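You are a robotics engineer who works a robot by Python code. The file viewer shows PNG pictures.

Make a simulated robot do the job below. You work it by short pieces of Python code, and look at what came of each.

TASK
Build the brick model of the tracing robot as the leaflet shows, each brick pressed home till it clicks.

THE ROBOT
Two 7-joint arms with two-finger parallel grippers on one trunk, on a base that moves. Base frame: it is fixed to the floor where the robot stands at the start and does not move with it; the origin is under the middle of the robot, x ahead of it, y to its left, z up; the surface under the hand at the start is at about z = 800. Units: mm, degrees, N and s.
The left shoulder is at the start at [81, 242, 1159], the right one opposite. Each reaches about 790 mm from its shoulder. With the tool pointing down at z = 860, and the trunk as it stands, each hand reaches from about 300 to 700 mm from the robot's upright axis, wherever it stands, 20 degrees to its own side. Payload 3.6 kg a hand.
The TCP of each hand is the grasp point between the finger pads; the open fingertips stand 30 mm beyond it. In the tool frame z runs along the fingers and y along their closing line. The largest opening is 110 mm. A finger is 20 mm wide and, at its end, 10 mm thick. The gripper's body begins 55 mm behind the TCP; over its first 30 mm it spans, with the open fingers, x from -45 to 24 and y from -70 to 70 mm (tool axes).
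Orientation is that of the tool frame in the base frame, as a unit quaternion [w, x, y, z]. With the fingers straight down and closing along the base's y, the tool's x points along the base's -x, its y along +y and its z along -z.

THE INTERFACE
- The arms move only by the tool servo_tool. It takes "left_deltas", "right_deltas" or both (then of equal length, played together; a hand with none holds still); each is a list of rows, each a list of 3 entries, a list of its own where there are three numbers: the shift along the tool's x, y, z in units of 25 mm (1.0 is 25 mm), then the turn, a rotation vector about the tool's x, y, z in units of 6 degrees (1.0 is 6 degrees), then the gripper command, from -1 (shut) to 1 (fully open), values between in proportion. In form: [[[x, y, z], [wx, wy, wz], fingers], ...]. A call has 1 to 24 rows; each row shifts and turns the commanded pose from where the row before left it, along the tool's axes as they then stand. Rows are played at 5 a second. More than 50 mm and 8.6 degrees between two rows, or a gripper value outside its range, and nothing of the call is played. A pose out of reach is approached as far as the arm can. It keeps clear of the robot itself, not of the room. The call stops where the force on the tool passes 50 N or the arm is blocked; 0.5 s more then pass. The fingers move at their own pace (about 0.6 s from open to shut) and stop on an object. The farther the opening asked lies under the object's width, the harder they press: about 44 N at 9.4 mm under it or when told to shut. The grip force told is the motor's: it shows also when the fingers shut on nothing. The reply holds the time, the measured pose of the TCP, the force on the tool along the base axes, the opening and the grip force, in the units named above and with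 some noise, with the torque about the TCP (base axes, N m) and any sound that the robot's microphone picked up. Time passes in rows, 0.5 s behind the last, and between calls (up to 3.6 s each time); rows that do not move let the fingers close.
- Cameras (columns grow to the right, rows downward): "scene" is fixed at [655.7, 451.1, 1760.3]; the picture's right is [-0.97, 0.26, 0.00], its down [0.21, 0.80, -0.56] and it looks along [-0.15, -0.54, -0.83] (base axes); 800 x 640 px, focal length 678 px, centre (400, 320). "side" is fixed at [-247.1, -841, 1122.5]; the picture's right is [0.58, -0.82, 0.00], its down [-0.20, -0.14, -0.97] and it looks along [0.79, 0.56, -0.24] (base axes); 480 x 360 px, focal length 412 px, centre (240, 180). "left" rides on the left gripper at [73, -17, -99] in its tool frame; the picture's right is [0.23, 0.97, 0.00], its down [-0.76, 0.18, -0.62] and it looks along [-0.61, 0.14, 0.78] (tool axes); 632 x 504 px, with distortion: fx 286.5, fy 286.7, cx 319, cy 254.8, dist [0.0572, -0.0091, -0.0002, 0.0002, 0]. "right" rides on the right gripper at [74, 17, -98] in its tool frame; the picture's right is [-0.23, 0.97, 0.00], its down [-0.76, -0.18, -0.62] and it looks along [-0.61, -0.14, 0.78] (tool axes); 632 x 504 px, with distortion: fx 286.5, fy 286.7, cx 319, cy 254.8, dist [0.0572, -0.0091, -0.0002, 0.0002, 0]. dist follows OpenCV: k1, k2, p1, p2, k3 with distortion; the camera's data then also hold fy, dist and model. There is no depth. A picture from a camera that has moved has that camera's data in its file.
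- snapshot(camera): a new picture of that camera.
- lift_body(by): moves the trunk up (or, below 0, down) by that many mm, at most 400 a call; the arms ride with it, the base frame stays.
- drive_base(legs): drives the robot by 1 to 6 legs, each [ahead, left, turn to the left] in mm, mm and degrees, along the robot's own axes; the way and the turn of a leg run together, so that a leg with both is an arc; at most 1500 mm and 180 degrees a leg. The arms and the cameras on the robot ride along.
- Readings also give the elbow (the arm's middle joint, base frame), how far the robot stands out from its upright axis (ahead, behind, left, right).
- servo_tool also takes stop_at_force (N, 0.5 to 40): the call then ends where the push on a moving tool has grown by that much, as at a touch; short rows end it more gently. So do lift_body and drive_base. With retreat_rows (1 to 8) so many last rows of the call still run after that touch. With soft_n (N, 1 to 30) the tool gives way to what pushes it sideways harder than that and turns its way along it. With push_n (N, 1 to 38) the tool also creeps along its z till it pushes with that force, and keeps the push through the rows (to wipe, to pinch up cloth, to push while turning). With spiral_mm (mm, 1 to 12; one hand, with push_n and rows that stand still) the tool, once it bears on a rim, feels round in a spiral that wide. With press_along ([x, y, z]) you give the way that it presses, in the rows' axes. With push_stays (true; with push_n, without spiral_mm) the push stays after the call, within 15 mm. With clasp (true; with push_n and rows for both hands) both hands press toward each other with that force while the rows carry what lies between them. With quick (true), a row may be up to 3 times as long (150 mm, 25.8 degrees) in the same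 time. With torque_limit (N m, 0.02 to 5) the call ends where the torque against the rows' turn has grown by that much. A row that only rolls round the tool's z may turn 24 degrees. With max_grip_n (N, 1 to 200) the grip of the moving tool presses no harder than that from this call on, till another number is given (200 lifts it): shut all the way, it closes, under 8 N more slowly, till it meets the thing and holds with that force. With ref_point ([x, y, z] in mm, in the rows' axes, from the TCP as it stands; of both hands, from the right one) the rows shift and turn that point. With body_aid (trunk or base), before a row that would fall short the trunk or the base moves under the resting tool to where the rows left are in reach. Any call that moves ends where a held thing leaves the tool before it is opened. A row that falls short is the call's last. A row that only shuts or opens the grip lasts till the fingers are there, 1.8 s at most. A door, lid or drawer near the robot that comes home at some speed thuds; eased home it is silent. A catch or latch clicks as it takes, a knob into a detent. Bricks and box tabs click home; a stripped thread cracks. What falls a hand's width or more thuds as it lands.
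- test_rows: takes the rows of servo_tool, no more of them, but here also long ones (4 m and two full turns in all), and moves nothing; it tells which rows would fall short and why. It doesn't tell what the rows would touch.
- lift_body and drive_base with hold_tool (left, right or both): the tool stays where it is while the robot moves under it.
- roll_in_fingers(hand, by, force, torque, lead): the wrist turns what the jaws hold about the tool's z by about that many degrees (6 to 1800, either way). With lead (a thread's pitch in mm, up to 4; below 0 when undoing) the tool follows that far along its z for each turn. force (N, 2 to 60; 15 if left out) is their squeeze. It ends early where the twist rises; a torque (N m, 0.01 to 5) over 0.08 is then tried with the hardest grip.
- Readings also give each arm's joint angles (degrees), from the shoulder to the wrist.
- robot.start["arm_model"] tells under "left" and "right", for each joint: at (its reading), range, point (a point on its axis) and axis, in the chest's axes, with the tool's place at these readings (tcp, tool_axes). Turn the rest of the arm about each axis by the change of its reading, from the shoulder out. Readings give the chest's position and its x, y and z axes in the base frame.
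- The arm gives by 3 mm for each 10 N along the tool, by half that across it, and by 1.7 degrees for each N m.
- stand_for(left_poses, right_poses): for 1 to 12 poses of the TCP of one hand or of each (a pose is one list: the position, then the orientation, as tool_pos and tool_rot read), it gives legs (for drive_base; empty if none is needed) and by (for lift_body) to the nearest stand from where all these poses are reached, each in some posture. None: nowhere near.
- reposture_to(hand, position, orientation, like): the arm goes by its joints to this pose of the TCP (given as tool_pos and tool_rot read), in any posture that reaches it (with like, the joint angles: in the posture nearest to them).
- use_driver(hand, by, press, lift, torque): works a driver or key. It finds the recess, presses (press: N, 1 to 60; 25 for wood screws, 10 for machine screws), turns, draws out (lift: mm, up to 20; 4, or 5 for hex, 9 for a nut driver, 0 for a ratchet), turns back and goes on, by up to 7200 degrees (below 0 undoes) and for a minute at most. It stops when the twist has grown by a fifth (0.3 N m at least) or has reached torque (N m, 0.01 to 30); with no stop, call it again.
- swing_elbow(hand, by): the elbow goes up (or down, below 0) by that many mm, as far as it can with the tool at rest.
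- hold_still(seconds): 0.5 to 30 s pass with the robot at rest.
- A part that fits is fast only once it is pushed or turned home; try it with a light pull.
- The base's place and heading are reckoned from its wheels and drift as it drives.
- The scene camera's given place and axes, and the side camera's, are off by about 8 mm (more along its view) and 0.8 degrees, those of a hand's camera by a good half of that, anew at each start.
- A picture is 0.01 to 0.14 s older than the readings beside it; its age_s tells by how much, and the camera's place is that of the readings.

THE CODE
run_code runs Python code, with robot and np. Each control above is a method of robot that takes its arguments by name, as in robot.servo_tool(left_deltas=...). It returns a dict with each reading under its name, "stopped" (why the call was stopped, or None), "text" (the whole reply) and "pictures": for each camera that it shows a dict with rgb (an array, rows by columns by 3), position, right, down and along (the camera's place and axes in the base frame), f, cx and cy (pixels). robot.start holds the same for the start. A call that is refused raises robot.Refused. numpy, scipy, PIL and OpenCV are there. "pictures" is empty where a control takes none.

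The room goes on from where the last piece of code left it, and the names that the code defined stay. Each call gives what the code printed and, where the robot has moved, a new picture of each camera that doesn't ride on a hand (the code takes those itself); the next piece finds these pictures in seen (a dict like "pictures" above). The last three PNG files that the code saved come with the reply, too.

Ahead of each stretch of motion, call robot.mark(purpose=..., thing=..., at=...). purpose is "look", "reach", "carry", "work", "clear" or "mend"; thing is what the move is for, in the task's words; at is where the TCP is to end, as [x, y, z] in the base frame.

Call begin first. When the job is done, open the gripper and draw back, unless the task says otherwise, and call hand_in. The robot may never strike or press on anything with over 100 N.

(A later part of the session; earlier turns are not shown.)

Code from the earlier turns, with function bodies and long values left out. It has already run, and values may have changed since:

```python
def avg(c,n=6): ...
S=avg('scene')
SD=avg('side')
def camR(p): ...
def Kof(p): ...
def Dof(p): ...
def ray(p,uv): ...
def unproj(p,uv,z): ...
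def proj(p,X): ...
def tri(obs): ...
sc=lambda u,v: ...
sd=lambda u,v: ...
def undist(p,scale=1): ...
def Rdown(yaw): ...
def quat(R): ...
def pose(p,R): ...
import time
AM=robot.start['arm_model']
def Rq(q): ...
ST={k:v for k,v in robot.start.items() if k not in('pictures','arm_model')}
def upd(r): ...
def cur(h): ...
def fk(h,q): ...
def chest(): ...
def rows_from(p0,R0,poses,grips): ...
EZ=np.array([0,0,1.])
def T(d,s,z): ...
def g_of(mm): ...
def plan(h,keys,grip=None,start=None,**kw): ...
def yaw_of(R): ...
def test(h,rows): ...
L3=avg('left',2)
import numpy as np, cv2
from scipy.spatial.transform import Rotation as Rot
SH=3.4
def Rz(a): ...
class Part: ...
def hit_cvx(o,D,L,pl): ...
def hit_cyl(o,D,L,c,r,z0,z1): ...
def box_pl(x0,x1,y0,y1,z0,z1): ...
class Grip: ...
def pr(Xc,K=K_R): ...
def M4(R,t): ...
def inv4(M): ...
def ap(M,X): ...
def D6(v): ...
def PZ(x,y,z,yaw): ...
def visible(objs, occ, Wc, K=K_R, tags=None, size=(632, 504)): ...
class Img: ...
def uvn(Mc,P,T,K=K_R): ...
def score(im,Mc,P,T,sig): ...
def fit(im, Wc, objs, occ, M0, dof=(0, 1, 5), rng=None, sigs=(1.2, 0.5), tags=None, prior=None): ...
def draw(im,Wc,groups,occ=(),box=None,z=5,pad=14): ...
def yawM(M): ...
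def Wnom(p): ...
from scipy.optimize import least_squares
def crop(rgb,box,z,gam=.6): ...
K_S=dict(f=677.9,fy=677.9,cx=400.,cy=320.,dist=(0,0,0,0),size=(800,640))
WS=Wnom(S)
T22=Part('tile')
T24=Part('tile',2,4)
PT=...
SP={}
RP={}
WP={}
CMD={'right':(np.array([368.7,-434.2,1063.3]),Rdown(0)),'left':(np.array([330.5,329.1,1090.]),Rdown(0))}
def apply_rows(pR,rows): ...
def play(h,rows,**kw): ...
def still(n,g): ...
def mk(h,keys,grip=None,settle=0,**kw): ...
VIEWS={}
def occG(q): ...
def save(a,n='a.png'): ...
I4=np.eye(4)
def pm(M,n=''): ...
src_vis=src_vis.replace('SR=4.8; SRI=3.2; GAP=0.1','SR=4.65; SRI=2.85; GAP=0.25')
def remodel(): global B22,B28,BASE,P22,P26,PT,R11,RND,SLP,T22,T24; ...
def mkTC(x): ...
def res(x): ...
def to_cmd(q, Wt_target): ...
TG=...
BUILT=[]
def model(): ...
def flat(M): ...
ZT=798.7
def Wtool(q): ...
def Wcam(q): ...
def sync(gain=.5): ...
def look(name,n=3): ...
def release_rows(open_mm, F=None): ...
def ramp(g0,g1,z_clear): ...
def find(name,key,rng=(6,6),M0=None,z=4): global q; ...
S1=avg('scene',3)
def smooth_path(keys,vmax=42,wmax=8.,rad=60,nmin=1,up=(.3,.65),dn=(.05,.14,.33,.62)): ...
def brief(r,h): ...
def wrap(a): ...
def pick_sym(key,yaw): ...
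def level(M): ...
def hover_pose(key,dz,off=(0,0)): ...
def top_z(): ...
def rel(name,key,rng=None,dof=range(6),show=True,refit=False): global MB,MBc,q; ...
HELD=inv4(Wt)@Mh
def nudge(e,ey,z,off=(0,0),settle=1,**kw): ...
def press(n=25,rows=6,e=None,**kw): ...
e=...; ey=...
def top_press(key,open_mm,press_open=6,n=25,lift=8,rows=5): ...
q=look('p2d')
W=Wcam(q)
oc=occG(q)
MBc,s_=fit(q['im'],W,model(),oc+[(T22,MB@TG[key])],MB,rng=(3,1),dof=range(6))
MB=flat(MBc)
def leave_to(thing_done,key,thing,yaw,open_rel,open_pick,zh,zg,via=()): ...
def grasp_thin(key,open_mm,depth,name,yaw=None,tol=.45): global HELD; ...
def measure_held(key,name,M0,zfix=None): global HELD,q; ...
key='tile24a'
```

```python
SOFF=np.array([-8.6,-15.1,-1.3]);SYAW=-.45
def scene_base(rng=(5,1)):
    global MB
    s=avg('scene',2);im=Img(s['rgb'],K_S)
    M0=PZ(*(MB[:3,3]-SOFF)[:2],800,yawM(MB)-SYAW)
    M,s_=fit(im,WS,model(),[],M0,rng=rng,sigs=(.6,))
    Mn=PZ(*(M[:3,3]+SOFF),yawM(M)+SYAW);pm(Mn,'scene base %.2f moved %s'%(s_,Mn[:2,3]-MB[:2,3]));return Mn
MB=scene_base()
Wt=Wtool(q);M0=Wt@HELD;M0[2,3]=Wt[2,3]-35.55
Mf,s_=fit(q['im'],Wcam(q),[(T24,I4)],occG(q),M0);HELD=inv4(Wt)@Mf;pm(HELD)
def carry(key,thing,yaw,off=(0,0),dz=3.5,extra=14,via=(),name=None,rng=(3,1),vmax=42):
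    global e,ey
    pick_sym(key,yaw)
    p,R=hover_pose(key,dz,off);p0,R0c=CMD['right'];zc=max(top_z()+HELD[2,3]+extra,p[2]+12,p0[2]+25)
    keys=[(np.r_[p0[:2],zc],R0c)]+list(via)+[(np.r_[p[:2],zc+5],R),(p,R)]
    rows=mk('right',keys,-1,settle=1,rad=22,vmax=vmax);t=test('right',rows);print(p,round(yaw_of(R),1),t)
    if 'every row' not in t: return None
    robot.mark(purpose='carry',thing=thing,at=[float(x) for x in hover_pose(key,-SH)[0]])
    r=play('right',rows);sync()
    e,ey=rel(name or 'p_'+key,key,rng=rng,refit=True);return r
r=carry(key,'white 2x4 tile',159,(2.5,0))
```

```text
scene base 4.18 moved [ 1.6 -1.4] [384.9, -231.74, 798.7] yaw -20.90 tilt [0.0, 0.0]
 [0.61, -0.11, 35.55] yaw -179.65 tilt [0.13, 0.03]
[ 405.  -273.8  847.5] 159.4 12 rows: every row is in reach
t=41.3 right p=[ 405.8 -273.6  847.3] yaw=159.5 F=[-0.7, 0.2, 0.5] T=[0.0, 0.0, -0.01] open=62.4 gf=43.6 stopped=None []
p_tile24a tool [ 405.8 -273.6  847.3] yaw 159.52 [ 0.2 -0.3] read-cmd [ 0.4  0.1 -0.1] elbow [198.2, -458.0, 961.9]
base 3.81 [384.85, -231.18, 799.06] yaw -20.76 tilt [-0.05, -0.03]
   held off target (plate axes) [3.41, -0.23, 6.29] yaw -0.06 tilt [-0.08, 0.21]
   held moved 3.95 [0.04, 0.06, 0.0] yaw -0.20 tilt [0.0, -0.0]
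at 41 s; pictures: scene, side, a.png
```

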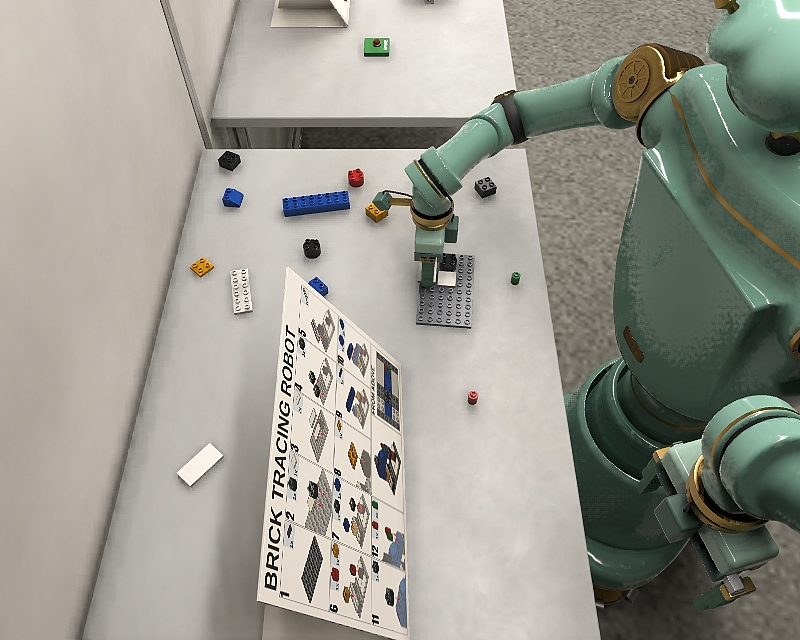

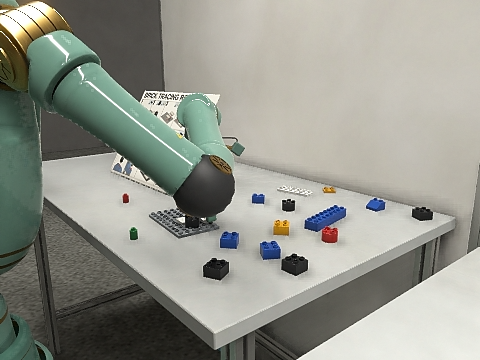

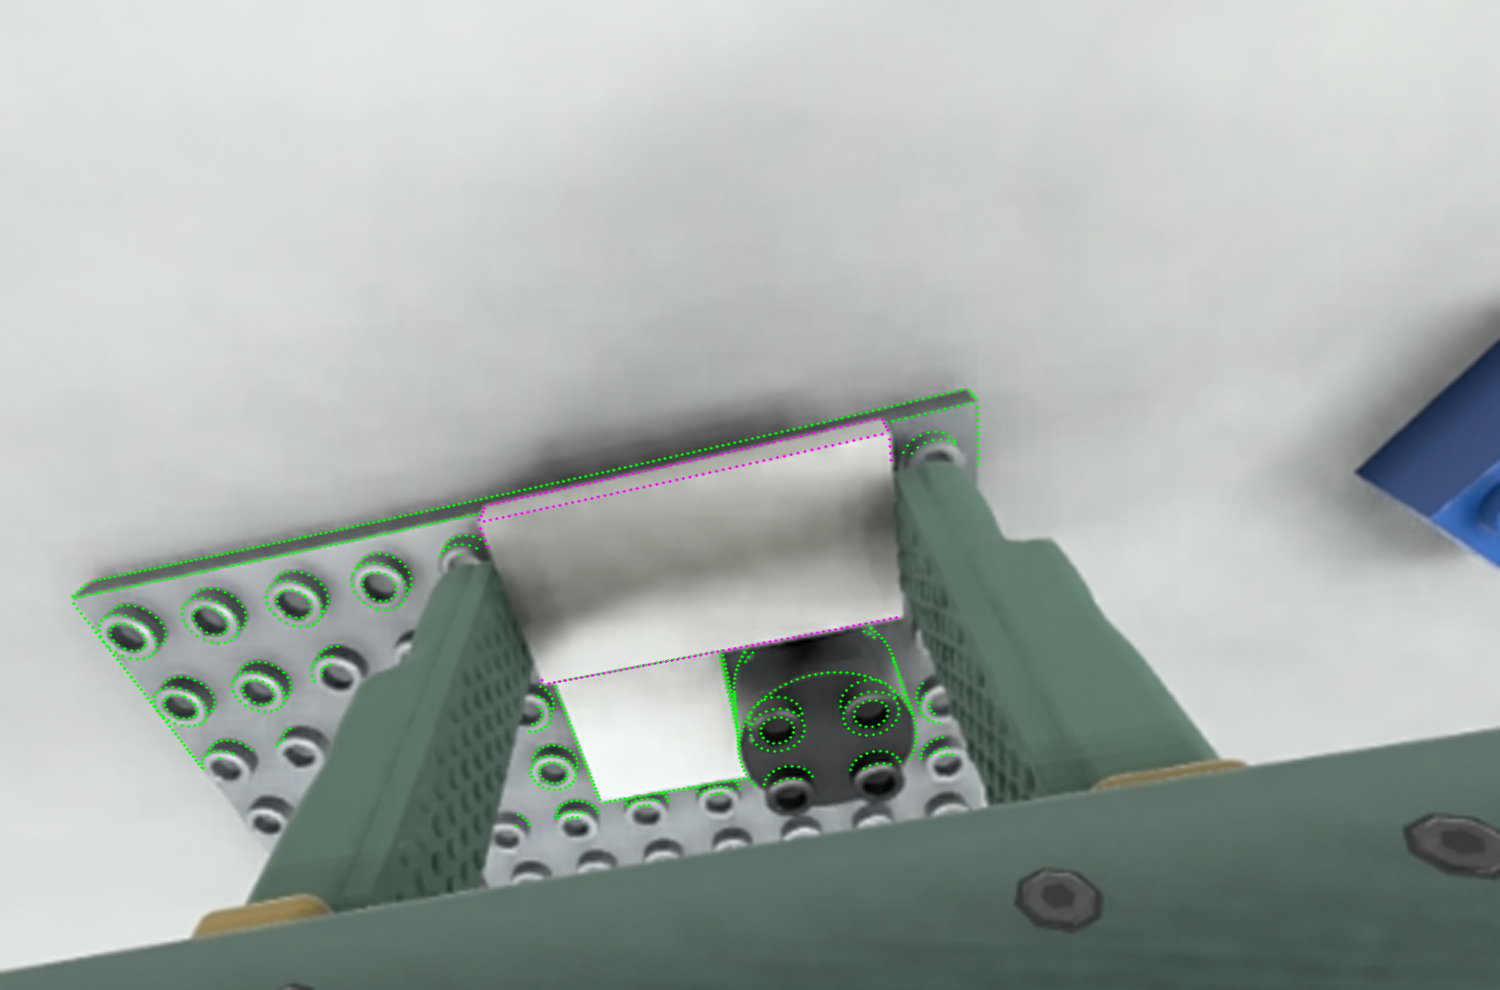

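```python
robot.mark(purpose='work',thing='white 2x4 tile',at=[float(x) for x in hover_pose(key,-SH)[0]])
r=nudge(e,ey,4.8,(.5,0))
e,ey=rel('p3b',key,show=False)
if np.hypot(*e[:2])<1.0:
    r=press(28)
    e,ey=rel('p3c',key,refit=True)
```

```text
t=42.1 right p=[ 402.5 -273.1  846.1] yaw=159.5 F=[-0.3, 0.3, -0.5] T=[-0.02, 0.01, -0.01] open=62.4 gf=44.6 stopped=None []
p3b tool [ 402.5 -273.1  846.1] yaw 159.49 [ 0.2 -0.3] read-cmd [-0.3 -0.7  0.2] elbow [195.4, -459.8, 959.6]
base 3.91 [383.72, -232.18, 799.11] yaw -20.73 tilt [-0.1, 0.09]
   held off target (plate axes) [0.88, 0.36, 4.95] yaw -0.12 tilt [-0.05, 0.12]
t=43.5 right p=[ 401.9 -271.7  839.7] yaw=159.5 F=[-2.9, -3.1, 28.8] T=[0.01, 0.24, 0.06] open=62.4 gf=43.6 stopped=None []
p3c tool [ 401.9 -271.7  839.7] yaw 159.50 [ 0.3 -0.1] read-cmd [0. 0. 0.] elbow [190.9, -455.4, 955.5]
base 3.83 [384.44, -230.7, 797.82] yaw -20.95 tilt [-0.37, 0.06]
   held off target (plate axes) [-0.15, 0.08, -0.23] yaw 0.11 tilt [0.13, 0.04]
   held moved 3.65 [-0.0, 0.05, 0.0] yaw -0.40 tilt [0.0, -0.0]
at 44 s; pictures: scene, side, a.png
```

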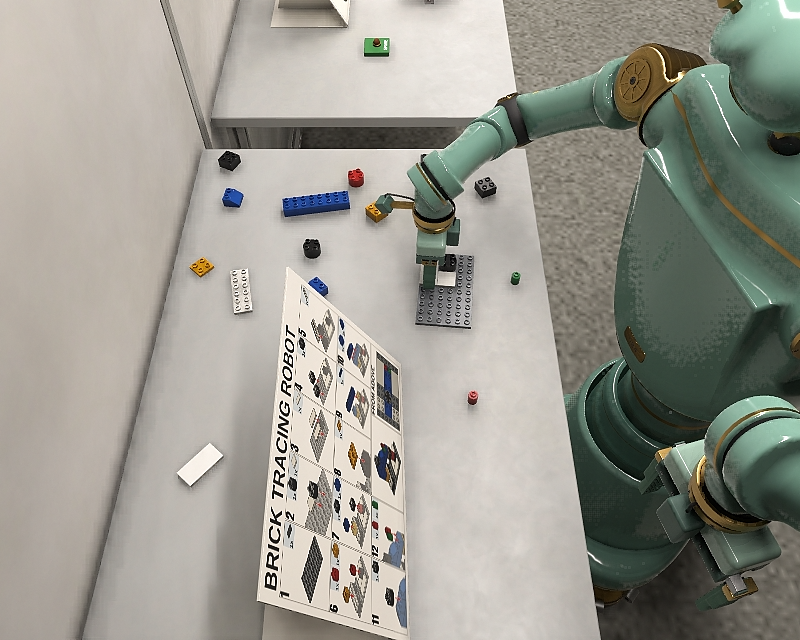

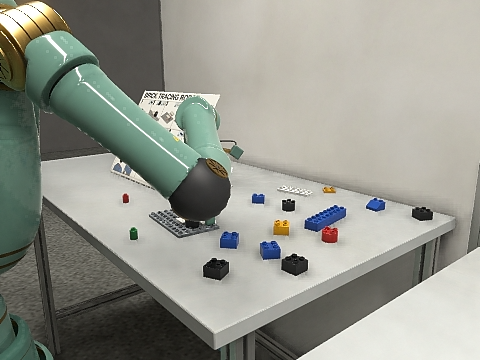

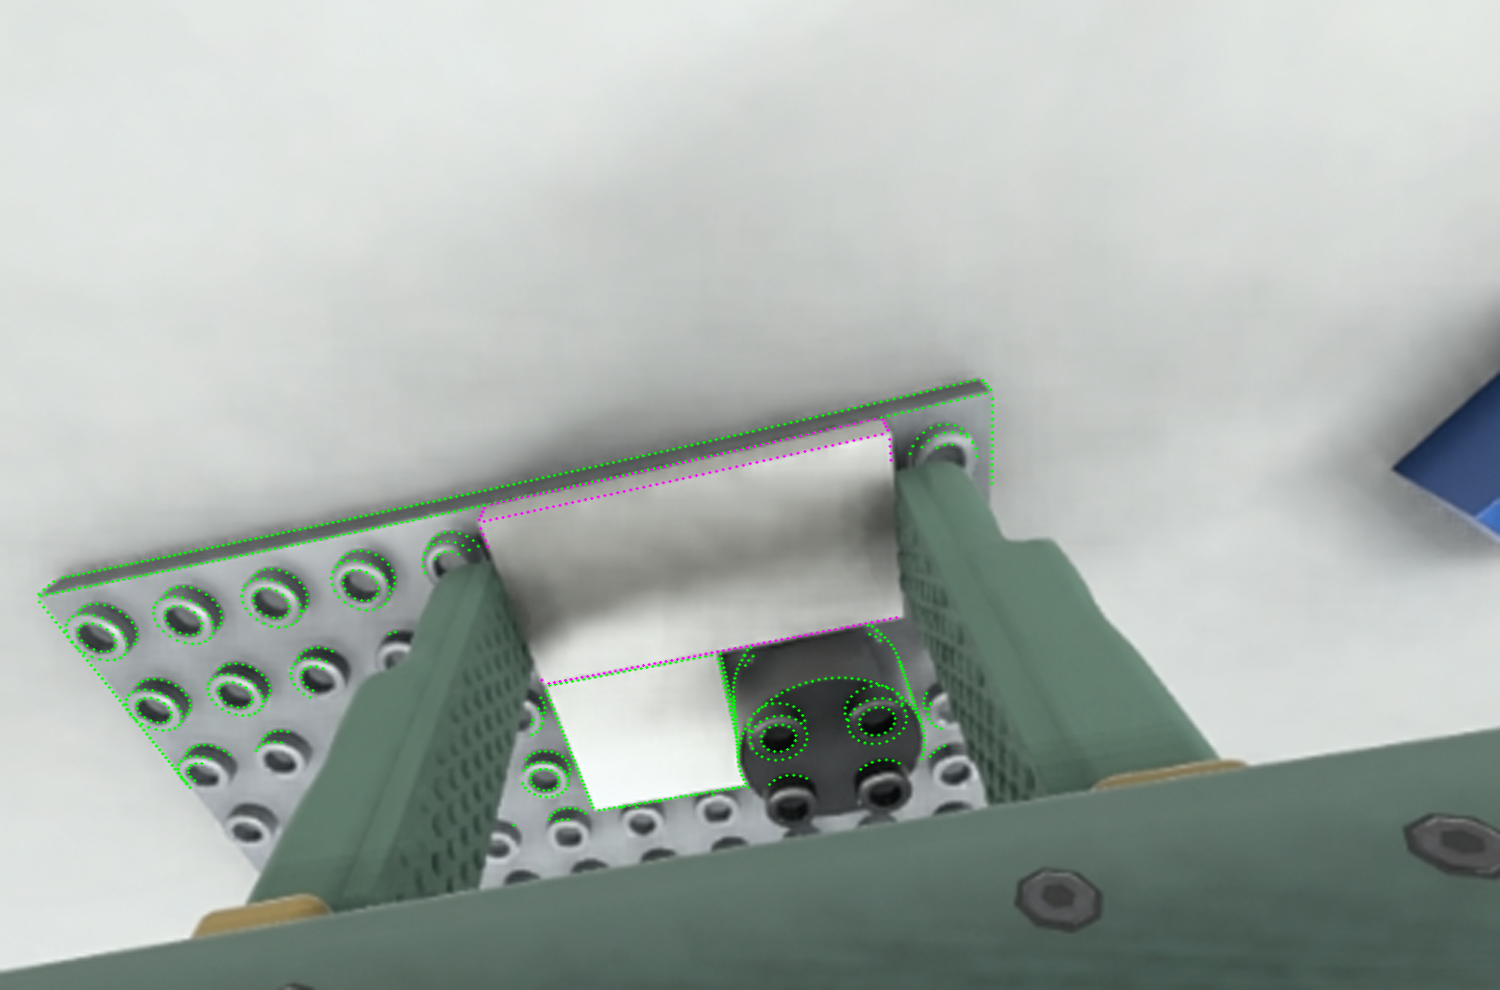

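```python
def top_press(key,open_mm,press_open=8,n=28,lift=10,rows=5):
    rr,st=release_rows(open_mm)
    p,R=st
    up=plan('right',[(p+EZ*lift,R)],g_of(open_mm),start=st,up=(.6,),dn=(.3,))
    r=play('right',rr+up+still(2,g_of(open_mm))+still(1,g_of(press_open)))
    if ST['right_gripper_force']>10: print('gripped something');return r
    return press(n,rows)
def check_top(name,key):
    global q,MB
    q=look(name);W=Wcam(q);oc=occG(q)
    MBc,s_=fit(q['im'],W,model(),oc+[(PT[key],MB@TG[key])],MB,rng=(4,1),dof=range(6));pm(MBc,s_)
    pm(inv4(MBc)@Wtool(q),'tool in plate')
    ms=[(p_,MBc@m_) for p_,m_ in model()]
    M,s_=fit(q['im'],W,[(PT[key],I4)],oc+ms[1:],MBc@TG[key],dof=(0,1,2,5),sigs=(.5,));pm(inv4(MBc@TG[key])@M,'part off seat %.2f'%s_)
    c=MBc@TG[key];MB=PZ(*c[:3,3],yawM(c))@inv4(TG[key])
    save(draw(q['im'],W,[ms,[(PT[key],MBc@TG[key])]],oc,box=(90,10,590,340),z=3))
r=top_press(key,67,20)
check_top('p3d',key)
```

```text
t=45.4 right p=[ 401.9 -271.5  849.9] yaw=159.4 F=[-0.4, -0.7, 0.7] T=[-0.01, -0.02, 0.02] open=20.0 gf=0.1 stopped=None []
t=46.7 right p=[ 401.1 -270.9  842.3] yaw=159.4 F=[-0.3, 0.3, 27.1] T=[0.04, 0.07, -0.03] open=20.0 gf=0.3 stopped=None ['heard: click']
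p3d tool [ 401.1 -270.9  842.3] yaw 159.43 [ 0.7 -0.2] read-cmd [0. 0. 0.] elbow [191.3, -458.9, 958.8]
3.9996523296166666 [385.43, -229.47, 798.51] yaw -20.64 tilt [-0.24, -0.07]
tool in plate [29.41, -33.13, 43.77] yaw 0.07 tilt [0.53, -0.06]
part off seat 4.13 [0.1, 0.07, -0.56] yaw -0.04 tilt [0.0, -0.0]
at 47 s; pictures: scene, side, a.png
```

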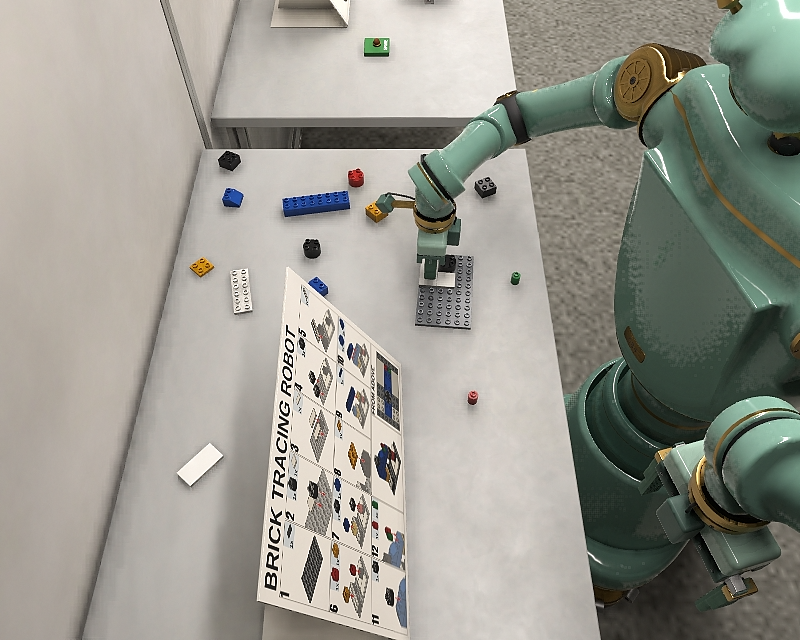

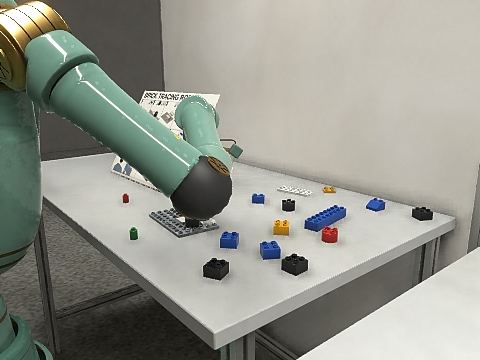

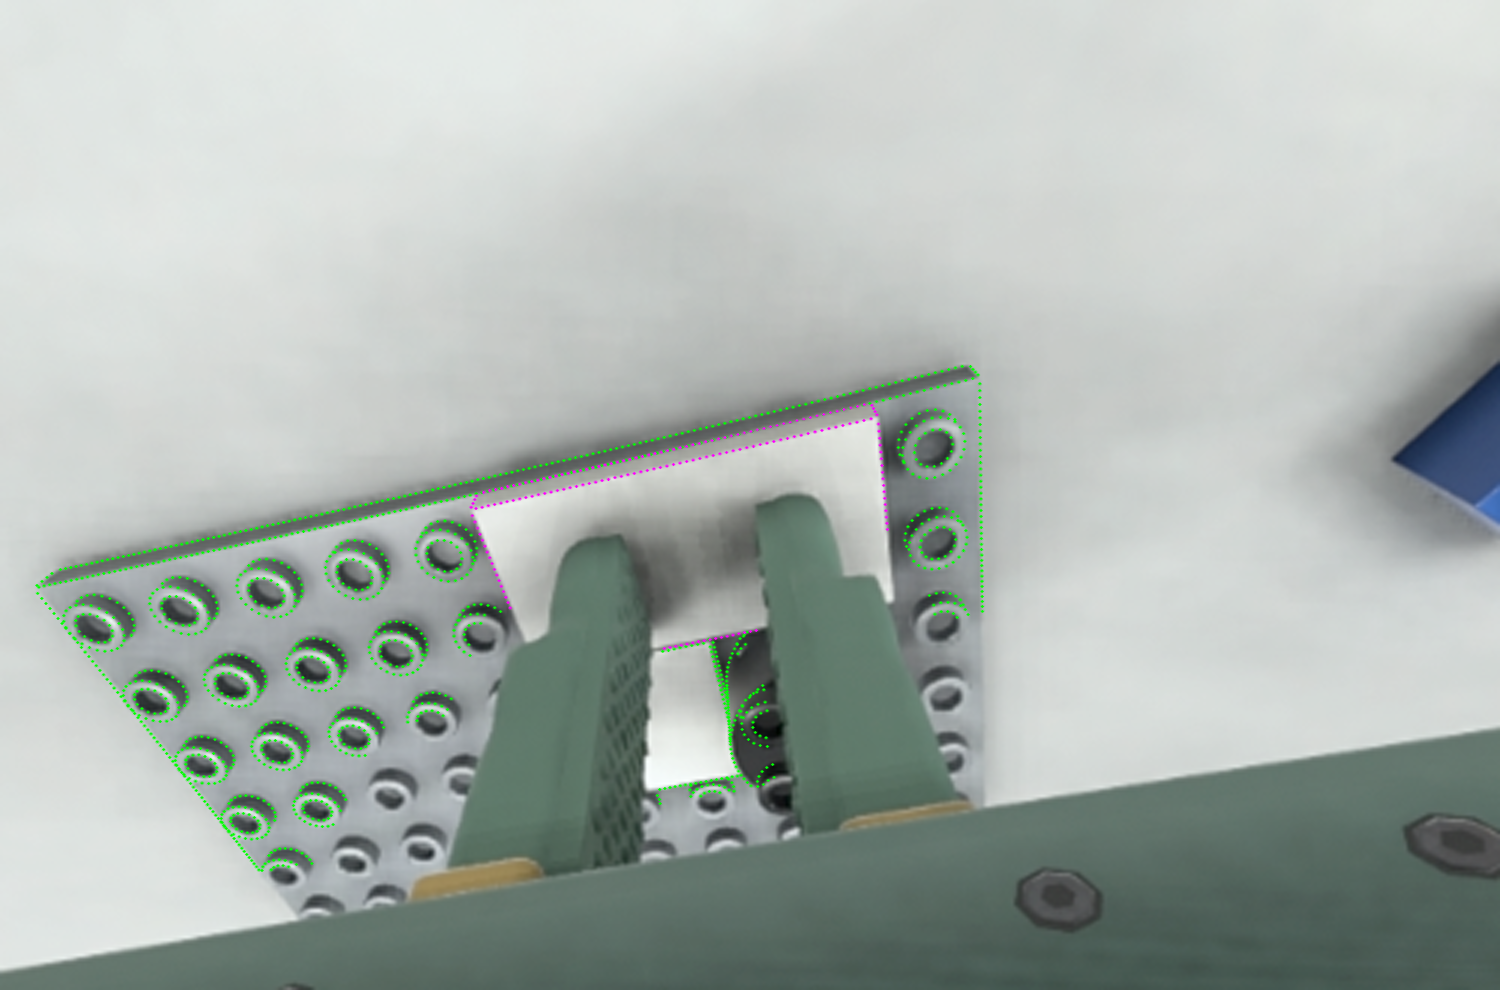

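```python
BUILT.append('tile24a')
src_vis=src_vis.replace('SH=3.4','SH=4.2');remodel();ZT=797.9;MB[2,3]=ZT;SOFF[2]=ZT-800
def ds(p): return np.round([p[0]*.966-p[1]*.259,p[0]*.259+p[1]*.966])
def show(l,by=0):
    x=y=h=0
    for a,b,t in l:
        c,s=np.cos(np.radians(h)),np.sin(np.radians(h));x+=a*c-b*s;y+=a*s+b*c;h+=t
    return (x,y,h,ds([x,y]),by)
for pp,yaw in [((843,-11,834),123),((900,-30,834),123),((1000,-30,834),123),((1100,-400,900),90),((798,-398,834),32),((713,-659,838),47),((737,-321,834),87),((720,-552,838),160)]:
    r=robot.stand_for(right_poses=[pose(pp,Rdown(yaw))]);print(pp,show(r['legs'],r['by']) if r.get('legs') is not None else r['text'])
print(ST['stands out'])
save(np.hstack([cv2.resize(SD['rgb'][100:360,0:200],None,fx=4,fy=4,interpolation=cv2.INTER_CUBIC),cv2.resize(S1['rgb'][120:640,520:800],None,fx=2,fy=2,interpolation=cv2.INTER_CUBIC)]))
```

```text
(843, -11, 834) (np.float64(225.0), np.float64(225.0), 15.0, array([159., 276.]), 0.0)
(900, -30, 834) (np.float64(150.0), np.float64(0.0), 60.0, array([145.,  39.]), 0.0)
(1000, -30, 834) (np.float64(1200.0), np.float64(-375.0), -90.0, array([1256.,  -51.]), 0.0)
(1100, -400, 900) (np.float64(1200.0), np.float64(-375.0), 0.0, array([1256.,  -51.]), -200.0)
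(798, -398, 834) (np.float64(150.0), np.float64(0.0), 30.0, array([145.,  39.]), 0.0)
(713, -659, 838) (np.float64(75.0), np.float64(-225.0), 30.0, array([ 131., -198.]), 0.0)
(737, -321, 834) (np.float64(150.0), np.float64(0.0), 15.0, array([145.,  39.]), 0.0)
(720, -552, 838) (np.float64(75.0), np.float64(-225.0), 30.0, array([ 131., -198.]), 0.0)
[489.0, 279.0, 612.0, 535.0]
at 47 s; pictures: scene, side, a.png
```

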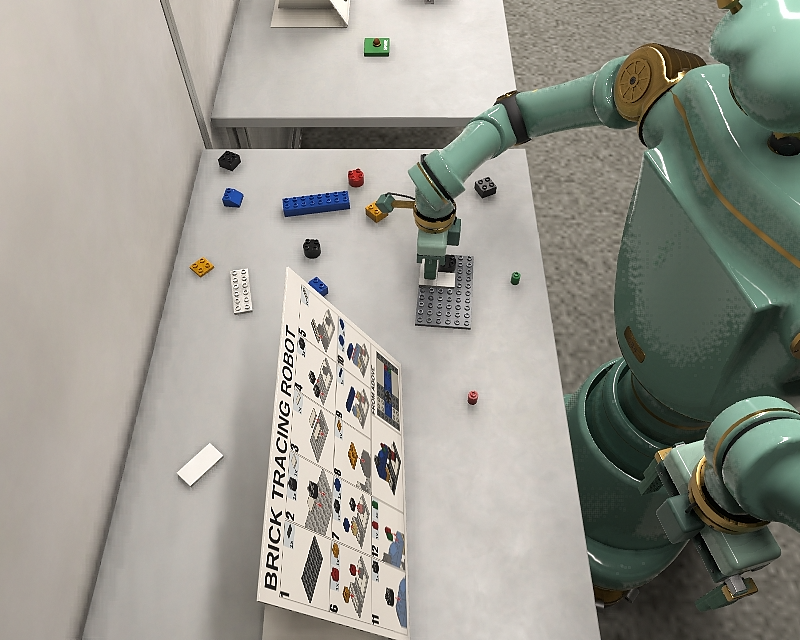

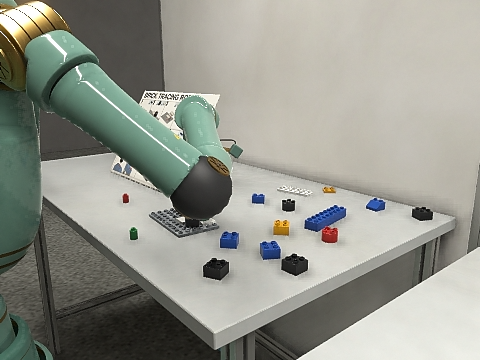

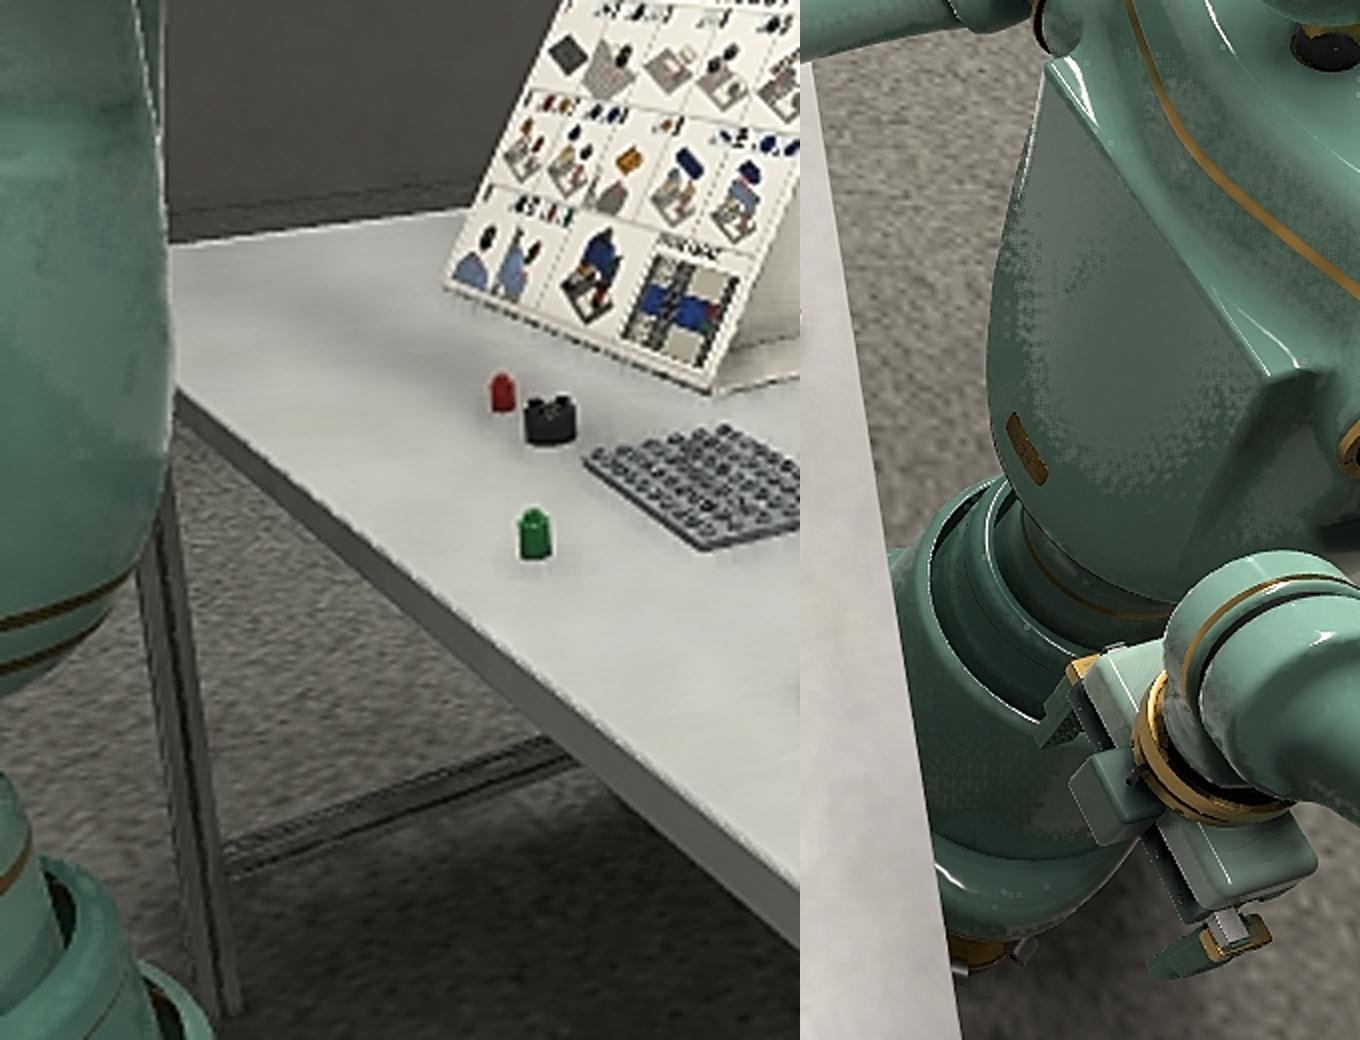

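```python
for uv in [(40,110),(42,150),(43,190),(41,220),(34,242),(25,256),(10,268),(0,275),(0,292),(8,312),(20,316),(30,335),(38,340),(52,358)]:
    d=ray(SD,uv)[0];o=SD['position'];t=-(o[:2]@d[:2])/(d[:2]@d[:2]);X=o+t*d;print(uv,X,round(np.hypot(*X[:2])))
# leaflet corners with the corrected scene camera
def PnPcorr(p,X,uv):
    W0=Wnom(p);K=dict(f=p['f'],fy=p['f'],cx=p['cx'],cy=p['cy'],dist=(0,0,0,0))
    f=lambda v:np.r_[(pr(ap(inv4(W0@D6(v)),X),K)-uv).ravel()/.7,v[:3]/10,v[3:]/.8]
    s=least_squares(f,np.zeros(6));W=W0@D6(s.x);q=dict(p);q.update(position=W[:3,3],right=W[:3,0],down=W[:3,1],along=W[:3,2]);print(np.round(s.x,1),np.abs(s.fun).max());return q
ks=['blkB','blueA','blueB','org','red','long','blkR1']
X=np.array([np.r_[RP[k][:2,3],817] for k in ks]+[[535.7,-240.5,817],[390,-79,817],[412.3,-8.5,817],[381.8,-225,817],[507.5,-320.8,817]])
U=proj(S,np.array([np.r_[SP[k][:2,3],819] for k in ks+['tile22','blkR2','red1','base','tile24a']]))
Sc=PnPcorr(S,X,U)
Xs=np.array([np.r_[RP[k][:2,3],812] for k in ['blkB','blueA','blueB','org','red','blkR1']]+[[390,-79,812],[412.3,-8.5,812],[261,-217,812],[720,-552,812],[713,-659,812],[798,-398,804]])
Us=np.array([sd(*u) for u in [(779,738),(681,680),(518,640),(726,590),(919,618),(754,500),(150,500),(103,473),(135,614),(1103,498),(1290,535),(917,439)]])
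SDc=PnPcorr(SD,Xs,Us)
for a,b in[((288,267),sd(482,57)),((257,602),sd(181,42)),((402,363),sd(313,472))]:
    X,r_=tri([(Sc,a),(SDc,b)]);print(X,ds(X),r_)
print(ds(unproj(SDc,sd(528,425),800)),ds(unproj(SDc,sd(447,405),803)))
for k in('tile24b','blkA','slope','orgP','wplate','green','blkC'):
    X=unproj(Sc,proj(S,np.r_[SP[k][:2,3],810]),808);print(k,X,WP[k][:2,3],ds(X));WP[k][:2,3]=X[:2]
for uv in [(203,149),(525,149),(85,638),(600,638)]: print('table',ds(unproj(Sc,uv,798)))
```

```text
(40, 110) [ 169.8  -94.9 1063.5] 195
(42, 150) [166.4 -91.8 988.8] 190
(43, 190) [161.4 -87.5 910.8] 184
(41, 220) [153.7 -81.  850.5] 174
(34, 242) [140.  -70.3 806.3] 157
(25, 256) [124.5 -59.2 779.3] 138
(10, 268) [100.3 -43.7 758.8] 109
(0, 275) [ 84.2 -34.6 747.8] 91
(0, 292) [ 80.4 -32.6 712.2] 87
(8, 312) [ 87.7 -36.5 665.8] 95
(20, 316) [104.7 -46.4 651.6] 115
(30, 335) [115.7 -53.3 604.3] 127
(38, 340) [126.8 -60.8 589.1] 141
(52, 358) [144.5 -73.8 540.2] 162
[2.4 5.3 0.2 0.8 0.  0.4] 1.0431943908814827
[ 2.3 -0.3  7.6 -0.6 -0.5  0.3] 0.7579033174167003
[ 649.9 -134.6 1064.5] [663.  38.] [array([-1.3, -1.2]), array([-0.7,  0.5])]
[ 750.6  272.5 1064.4] [655. 458.] [array([-0.5, -0.3]), array([-0.1,  0. ])]
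[ 503.  -103.2  804.6] [513.  31.] [array([-1.2, -0.6]), array([-0.8,  0.3])]
[705.  43.] [687. 120.]
tile24b [839.6 -13.6 808. ] [842.5 -11.1] [815. 204.]
blkA [ 713.8 -660.5  808. ] [ 712.7 -658.6] [ 861. -453.]
slope [ 720.3 -553.1  808. ] [ 719.7 -552. ] [ 839. -348.]
orgP [ 798.2 -398.5  808. ] [ 798.4 -397.8] [ 874. -178.]
wplate [ 736.8 -321.8  808. ] [ 737.4 -321.3] [ 795. -120.]
green [ 260.7 -216.2  808. ] [ 260.7 -217. ] [ 308. -141.]
blkC [ 235.5 -447.3  808. ] [ 235.9 -448.2] [ 343. -371.]
table [ 924. -499.]
table [ 249. -492.]
table [927. 442.]
table [257. 447.]
at 47 s; pictures: none, as the robot has not moved
```

```python
def jac(h,qq):
    m=AM[h]; R=np.eye(3); t=np.zeros(3); A=[];Pp=[]
    for i in range(7):
        a=np.array(m['axis'][i]);a/=np.linalg.norm(a);p=np.array(m['point'][i])
        Pp.append(R@p+t);A.append(R@a)
        Ri=Rot.from_rotvec(a*np.radians(qq[i]-m['at'][i])).as_matrix();t=R@(p-Ri@p)+t;R=R@Ri
    x=R@np.array(m['tcp'])+t;Rt=R@np.array(m['tool_axes']).T;U,_,V=np.linalg.svd(Rt);Rt=U@V
    A=np.array(A);Pp=np.array(Pp)
    return x,Rt,np.r_[np.cross(A,x-Pp).T/300,A.T],Pp
LIM=np.array(AM['right']['range'])
def ikstep(qq,p,R,Mc,null=None,it=8):
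    pc=ap(inv4(Mc),np.array(p));Rc=Mc[:3,:3].T@R;qq=np.array(qq,float)
    for i in range(it):
        x,Rt,J,Pp=jac('right',qq);e_=np.r_[(pc-x)/300,Rot.from_matrix(Rc@Rt.T).as_rotvec()]
        Jp=J.T@np.linalg.inv(J@J.T+1e-5*np.eye(6));dq=Jp@e_
        if null is not None and i==0: dq=dq+(np.eye(7)-Jp@J)@null(qq)
        qq=qq+np.degrees(dq*min(1,.3/(np.abs(dq).max()+1e-9)))
    x,Rt,J,Pp=jac('right',qq)
    return qq,ap(Mc,Pp),np.linalg.norm(pc-x)
def Mchest():
    c,C=chest();U,_,V=np.linalg.svd(C);return M4(U@V,c)
def sim(q0,poses,Mc=None,null=None):
    Mc=Mchest() if Mc is None else Mc;out=[];qq=q0
    for p,R in poses:
        qq,Pp,er=ikstep(qq,p,R,Mc,null);out.append((qq,Pp,er))
    return out
qs=[62.8,86.9,-32.8,118.2,151.8,-139.5,85.2]
o=sim(qs,smooth_path([(np.array([368.7,-434.2,1063.3]),Rdown(0)),(np.array([390,-80,888.]),Rdown(0))],vmax=10))
print(o[-1][0],o[-1][1][3],'seen',VIEWS['h1']['q'])
names=['h1','g1','p1','h2','p2','h3','p_tile24a']
for a,b in zip(names[:-1],names[1:]):
    A,B=VIEWS[a]['read'],VIEWS[b]['read']
    o=sim(VIEWS[a]['q'],smooth_path([(A[:3,3],A[:3,:3]),(B[:3,3],B[:3,:3])],vmax=10));print(b,o[-1][0],'seen',VIEWS[b]['q'])
print(ST['right_joint angles'])
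print('table corner',ds(unproj(L3,(535,244),798)))
```

```text
[  63.7   25.3  -66.6  118.4  117.8 -140.9  136.2] [ 324.1 -349.5  995. ] seen [66.3, 25.5, -69.7, 118.4, 116.7, -137.1, 135.4]
g1 [  54.8   25.3  -66.1  115.5  103.5 -134.8  126.1] seen [54.4, 24.9, -65.8, 115.7, 103.8, -136.0, 127.0]
p1 [  35.9   56.7  -41.1  129.1  104.6 -125.4   80.8] seen [33.6, 55.2, -38.2, 129.7, 105.6, -128.8, 82.3]
h2 [  55.7   30.5  -39.6   88.9  103.9 -139.2   56. ] seen [57.0, 31.7, -42.1, 89.3, 104.1, -136.8, 55.7]
p2 [  35.8   47.5  -39.   126.4  107.7 -136.7   37.1] seen [35.8, 47.3, -38.7, 127.1, 108.7, -138.0, 38.5]
h3 [  42.8   32.9  -20.7   93.9  104.7 -150.9  -39.3] seen [46.6, 40.0, -30.5, 94.7, 104.3, -138.6, -42.7]
p_tile24a [  33.    45.6  -30.6  120.5  108.8 -141.   -59.6] seen [33.5, 46.8, -31.8, 121.4, 108.3, -139.3, -59.7]
[32.4, 46.8, -31.9, 121.6, 106.0, -137.4, -61.0]
table corner [253. 815.]
at 47 s; pictures: none, as the robot has not moved
```

```python
LT=[T(660,38,1065),T(656,458,1065)];LB=[T(513,31,803),T(513,455,803)]
LEAF=np.array([(1-b)*((1-a)*LB[0]+a*LB[1])+b*((1-a)*LT[0]+a*LT[1]) for a in np.linspace(0,1,43) for b in np.linspace(0,1,31)])
def segd(a,b,X):
    t=np.clip((X-a)@(b-a)/((b-a)@(b-a)),0,1);return np.linalg.norm(X-(a+t[:,None]*(b-a)),axis=1).min()
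def clear(Pp,X): return min(segd(Pp[1],Pp[3],X),segd(Pp[3],Pp[5],X)),segd(Pp[5],Pp[5]-EZ*130,X)
def swing(qq,p,R,Mc,n,sgn=1):
    out=[]
    for i in range(n):
        x,Rt,J,Pp=jac('right',qq);nv=np.linalg.svd(J)[2][-1]
        if i==0:
            z0=ap(Mc,Pp)[3,2];z1=ap(Mc,jac('right',qq+nv)[3])[3,2];nv*=np.sign(z1-z0)*sgn
        elif nv@last<0: nv=-nv
        last=nv;qq,Pp,er=ikstep(qq+nv*5,p,R,Mc);out.append((qq,Pp))
    return out
MC0=Mchest();print(MC0[:3,3])
def Mstand(d,s,hd): 
    w=T(d,s,0);return PZ(w[0],w[1],0,hd)
tp=np.r_[WP['tile24b'][:2,3],834]
for (d_,s_,hd) in[(75,200,40),(75,260,35),(75,300,30),(60,230,45)]:
    B=Mstand(d_,s_,hd);Bi=inv4(B)
    pc=ap(Bi,np.r_[tp[:2],1140]);Rr=Rdown(123-hd)
    o=sim(ST['right_joint angles'],smooth_path([cur('right'),(cur('right')[0]+EZ*100,cur('right')[1]),(ap(Bi,tp+EZ*60),Rr),(ap(Bi,tp),Rr)],vmax=15),MC0)
    print((d_,s_,hd),B[:2,3],ap(Bi,tp),'err',o[-1][2])
    for qq,Pp in swing(o[-1][0],ap(Bi,tp),Rr,MC0,70)[9::6]:
        print('   ',qq,Pp[3],np.round(clear(ap(B,Pp),LEAF)),'lim',np.minimum(qq-LIM[:,0],LIM[:,1]-qq).min().round())
```

```text
[  60.8    1.2 1161.1]
(75, 200, 40) [124.2 173.8] [ 427.6 -603.3  834. ] err 1.9691137908567693e-13
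    [ 47.8  76.  -49.5  71.9 109.9 -91.4 -63.4] [ 154.5 -537.8 1094.3] [ 10. 161.] lim 54.0
    [ 65.1  78.2 -72.8  71.8 113.6 -85.4 -65.4] [ 159.9 -540.  1114. ] [ 25. 161.] lim 50.0
    [ 83.2  78.5 -95.9  71.8 116.9 -80.4 -67.4] [ 165.8 -540.4 1130.2] [ 36. 161.] lim 47.0
    [ 101.    77.4 -119.    71.8  120.8  -75.2  -69.8] [ 173.4 -539.2 1146.7] [ 47. 161.] lim 28.0
    [ 117.    74.  -142.1   71.8  126.6  -68.6  -73.6] [ 185.6 -535.2 1167.5] [ 59. 161.] lim 5.0
    [ 127.7   66.9 -163.7   71.8  137.2  -59.2  -80.8] [ 207.7 -524.1 1194.8] [ 73. 161.] lim -17.0
    [ 130.6   57.5 -180.2   71.8  154.3  -50.   -92.8] [ 238.7 -503.5 1219.4] [ 83. 161.] lim -33.0
    [ 129.    48.7 -192.    71.8  175.2  -44.7 -107.3] [ 269.7 -478.5 1232.1] [ 86. 161.] lim -45.0
    [ 125.6   40.8 -201.7   71.9  197.9  -43.8 -121.9] [ 298.  -452.2 1234.2] [ 85. 161.] lim -55.0
    [ 120.9   33.2 -211.2   71.9  221.4  -47.1 -134.7] [ 324.6 -423.9 1226.5] [ 80. 161.] lim -64.0
    [ 114.6   25.8 -221.7   71.9  244.8  -54.7 -143.7] [ 349.  -393.3 1207.2] [ 70. 161.] lim -81.0
(75, 260, 35) [139.8 231.7] [ 432.6 -602.3  834. ] err 1.797546735911271e-13
    [ 48.3  74.9 -48.9  70.8 109.4 -92.5 -68.2] [ 158.8 -535.9 1090.6] [  5. 161.] lim 55.0
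    [ 65.2  77.2 -72.2  70.8 113.4 -86.1 -70.3] [ 164.2 -538.5 1111.6] [ 19. 161.] lim 51.0
    [ 83.   77.6 -95.4  70.8 117.1 -80.8 -72.3] [ 170.3 -538.9 1128.7] [ 30. 161.] lim 47.0
    [ 100.5   76.4 -118.6   70.8  121.2  -75.3  -74.9] [ 178.2 -537.6 1146.1] [ 42. 161.] lim 28.0
    [ 116.2   72.9 -141.7   70.8  127.4  -68.4  -78.9] [ 190.9 -533.2 1167.6] [ 54. 161.] lim 5.0
    [ 126.6   65.9 -163.3   70.8  138.5  -59.1  -86.3] [ 213.2 -521.6 1194.7] [ 69. 161.] lim -16.0
    [ 129.4   56.6 -179.8   70.8  155.8  -50.2  -98.3] [ 243.6 -500.7 1218.4] [ 79. 161.] lim -33.0
    [ 128.    47.9 -191.8   70.8  176.8  -45.3 -112.7] [ 274.  -475.6 1230.4] [ 84. 161.] lim -45.0
    [ 124.7   40.  -201.8   70.8  199.5  -44.6 -127.1] [ 301.8 -449.  1231.9] [ 84. 161.] lim -55.0
    [ 120.    32.4 -211.6   70.8  223.1  -48.2 -139.5] [ 328.  -420.4 1223.5] [ 79. 161.] lim -65.0
    [ 113.6   25.  -222.4   70.8  246.5  -56.  -148. ] [ 351.6 -389.9 1203.3] [ 69. 161.] lim -82.0
(75, 300, 30) [150.2 270.4] [ 455.1 -590.6  834. ] err 2.898457019905882e-13
    [ 53.2  70.8 -50.9  67.8 108.1 -95.3 -71.3] [ 178.5 -527.7 1081.5] [  4. 161.] lim 56.0
    [ 69.   73.3 -74.5  67.8 113.1 -87.7 -73.7] [ 183.9 -531.2 1105.9] [ 13. 161.] lim 51.0
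    [ 85.7  73.7 -97.9  67.8 117.9 -81.2 -76.2] [ 191.  -531.6 1126.7] [ 27. 161.] lim 46.0
    [ 101.8   71.9 -121.3   67.8  123.6  -74.5  -79.5] [ 200.8 -529.2 1147.9] [ 40. 161.] lim 26.0
    [ 115.5   67.5 -144.3   67.8  131.9  -66.5  -84.7] [ 216.3 -522.1 1172.5] [ 54. 161.] lim 3.0
    [ 123.6   60.  -164.7   67.8  145.4  -57.3  -93.5] [ 240.2 -506.6 1198.7] [ 68. 161.] lim -18.0
    [ 125.6   51.1 -180.5   67.8  164.1  -49.9 -106. ] [ 268.7 -483.3 1217.7] [ 76. 161.] lim -34.0
    [ 124.2   42.8 -192.7   67.8  185.8  -46.7 -120. ] [ 296.3 -456.8 1225.7] [ 80. 161.] lim -46.0
    [ 120.9   35.  -203.6   67.8  208.8  -47.6 -133.3] [ 321.7 -428.7 1223.5] [ 78. 161.] lim -57.0
    [ 116.    27.4 -214.6   67.8  232.4  -52.7 -144. ] [ 345.2 -398.7 1210.8] [ 72. 161.] lim -68.0
    [ 109.3   20.3 -226.8   67.9  255.4  -61.8 -150.1] [ 364.6 -368.4 1186. ] [ 59. 161.] lim -91.0
(60, 230, 45) [117.5 206.6] [ 354.9 -666.3  834. ] err 1.2710574864626038e-13
    [ 17.3  85.9 -28.7  70.2 116.8 -81.5 -73.8] [ 110.1 -550.6 1126.4] [ 28. 161.] lim 47.0
    [ 37.   87.3 -51.   70.2 118.6 -79.1 -74.9] [ 113.3 -550.9 1134.2] [ 33. 161.] lim 45.0
    [ 57.5  87.8 -72.9  70.2 119.6 -77.8 -75.5] [ 115.2 -551.  1138.3] [ 35. 161.] lim 44.0
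    [ 78.1  87.9 -94.7  70.2 120.4 -76.7 -76. ] [ 116.8 -551.  1141.6] [ 37. 161.] lim 44.0
    [  98.6   87.6 -116.5   70.2  121.3  -75.6  -76.5] [ 118.6 -551.  1145. ] [ 40. 161.] lim 31.0
    [ 118.9   86.9 -138.5   70.2  122.6  -74.1  -77.3] [ 121.3 -550.8 1150. ] [ 43. 161.] lim 9.0
    [ 137.5   84.5 -161.2   70.2  125.8  -70.5  -79.4] [ 128.  -549.9 1161. ] [ 49. 161.] lim -14.0
    [ 145.    76.2 -181.4   70.2  137.3  -60.5  -87. ] [ 152.7 -543.3 1190.8] [ 65. 161.] lim -34.0
    [ 141.    65.9 -193.2   70.2  156.3  -50.5 -100.1] [ 189.9 -527.7 1217.4] [ 78. 161.] lim -46.0
    [ 135.3   57.3 -201.8   70.2  178.   -45.6 -114.8] [ 225.5 -508.5 1229.4] [ 83. 161.] lim -55.0
    [ 129.2   49.7 -209.5   70.2  201.2  -45.2 -129.2] [ 258.4 -487.6 1230.3] [ 83. 161.] lim -62.0
at 47 s; pictures: none, as the robot has not moved
```

```python
def branches(qq):
    a=np.array(qq);b=a.copy();b[0]=a[0]-180;b[1]=180-a[1];b[2]=a[2]+180
    return [np.array([wrap(x) for x in v]) for v in(a,b)]
def marg(qq): return np.minimum(qq-LIM[:,0],LIM[:,1]-qq).min()
res_=[];t=time.time()
LE=LEAF[(LEAF[:,2]>930)]
for hd in(15,25,35,45,55):
    for s_ in(-60,0,60,130,200,280):
        B=Mstand(78,s_,hd);Bi=inv4(B);Rr=Rdown(123-hd);pt_=ap(Bi,tp)
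        if np.linalg.norm(pt_+EZ*190-np.array([80,-242,1158]))>585: continue
        o=sim(ST['right_joint angles'],smooth_path([cur('right'),(pt_,Rr)],vmax=50,wmax=15,dn=(),up=()),MC0)
        best=None;qq=o[-1][0];last=None
        for i in range(34):
            x,Rt,J,Pp=jac('right',qq);nv=np.linalg.svd(J)[2][-1]
            if last is None: nv*=-np.sign(nv[2])
            elif nv@last<0: nv=-nv
            last=nv;qq,Pp,er=ikstep(qq+nv*10,pt_,Rr,MC0,it=3);c=clear(ap(B,Pp),LE)[0]
            for b in branches(qq):
                if marg(b)>8 and (best is None or c>best[0]): best=(round(c),hd,s_,b.round(),Pp[3].round())
        print(best)
print(time.time()-t)
```

```text
(39, 15, 280, array([ 103.,   37., -136.,   49.,  145.,  -71.,  -88.]), array([ 341., -413., 1152.]))
(44, 25, 130, array([ 102.,   33., -138.,   45.,  148.,  -71.,  -78.]), array([ 352., -396., 1149.]))
(51, 25, 200, array([ 105.,   46., -135.,   57.,  138.,  -70.,  -77.]), array([ 312., -451., 1160.]))
(56, 25, 280, array([ 109.,   14.,  138.,   64., -110.,  -61., -142.]), array([ 378., -335., 1185.]))
(51, 35, 60, array([ 103.,   42., -136.,   49.,  144.,  -71.,  -72.]), array([ 327., -433., 1152.]))
(57, 35, 130, array([ 106.,   55., -132.,   62.,  132.,  -70.,  -70.]), array([ 276., -484., 1159.]))
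(80, 35, 200, array([-56., 129.,   8.,  69., 155., -52., -91.]), array([ 273., -481., 1213.]))
(80, 35, 280, array([-48., 121.,  -2.,  72., 153., -50., -99.]), array([ 229., -509., 1219.]))
(55, 45, 0, array([ 103.,   51., -134.,   51.,  141.,  -72.,  -67.]), array([ 294., -469., 1151.]))
(64, 45, 60, array([ 109.,   62., -137.,   63.,  133.,  -69.,  -67.]), array([ 247., -506., 1163.]))
(86, 45, 130, array([-50., 123.,   0.,  71., 155., -50., -88.]), array([ 243., -501., 1219.]))
(88, 45, 200, array([-39., 118., -13.,  76., 155., -47., -96.]), array([ 205., -519., 1229.]))
(92, 45, 280, array([ -45.,  128.,  -38.,   77., -155.,  -41., -140.]), array([ 239., -497., 1243.]))
(56, 55, -60, array([ 105.,   58., -139.,   49.,  144.,  -71.,  -68.]), array([ 265., -493., 1153.]))
(77, 55, 0, array([-58., 119.,  13.,  62., 152., -59., -76.]), array([ 238., -509., 1193.]))
(86, 55, 60, array([-44., 116.,  -5.,  70., 152., -52., -83.]), array([ 205., -522., 1214.]))
(90, 55, 130, array([-27., 112., -25.,  76., 152., -47., -90.]), array([ 164., -534., 1228.]))
(94, 55, 200, array([ -39.,  124.,  -45.,   79., -154.,  -40., -137.]), array([ 213., -510., 1246.]))
(94, 55, 280, array([ 149.,   62.,  123.,   77., -150.,  -41., -148.]), array([ 174., -527., 1242.]))
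4.722819805145264
at 47 s; pictures: none, as the robot has not moved
```

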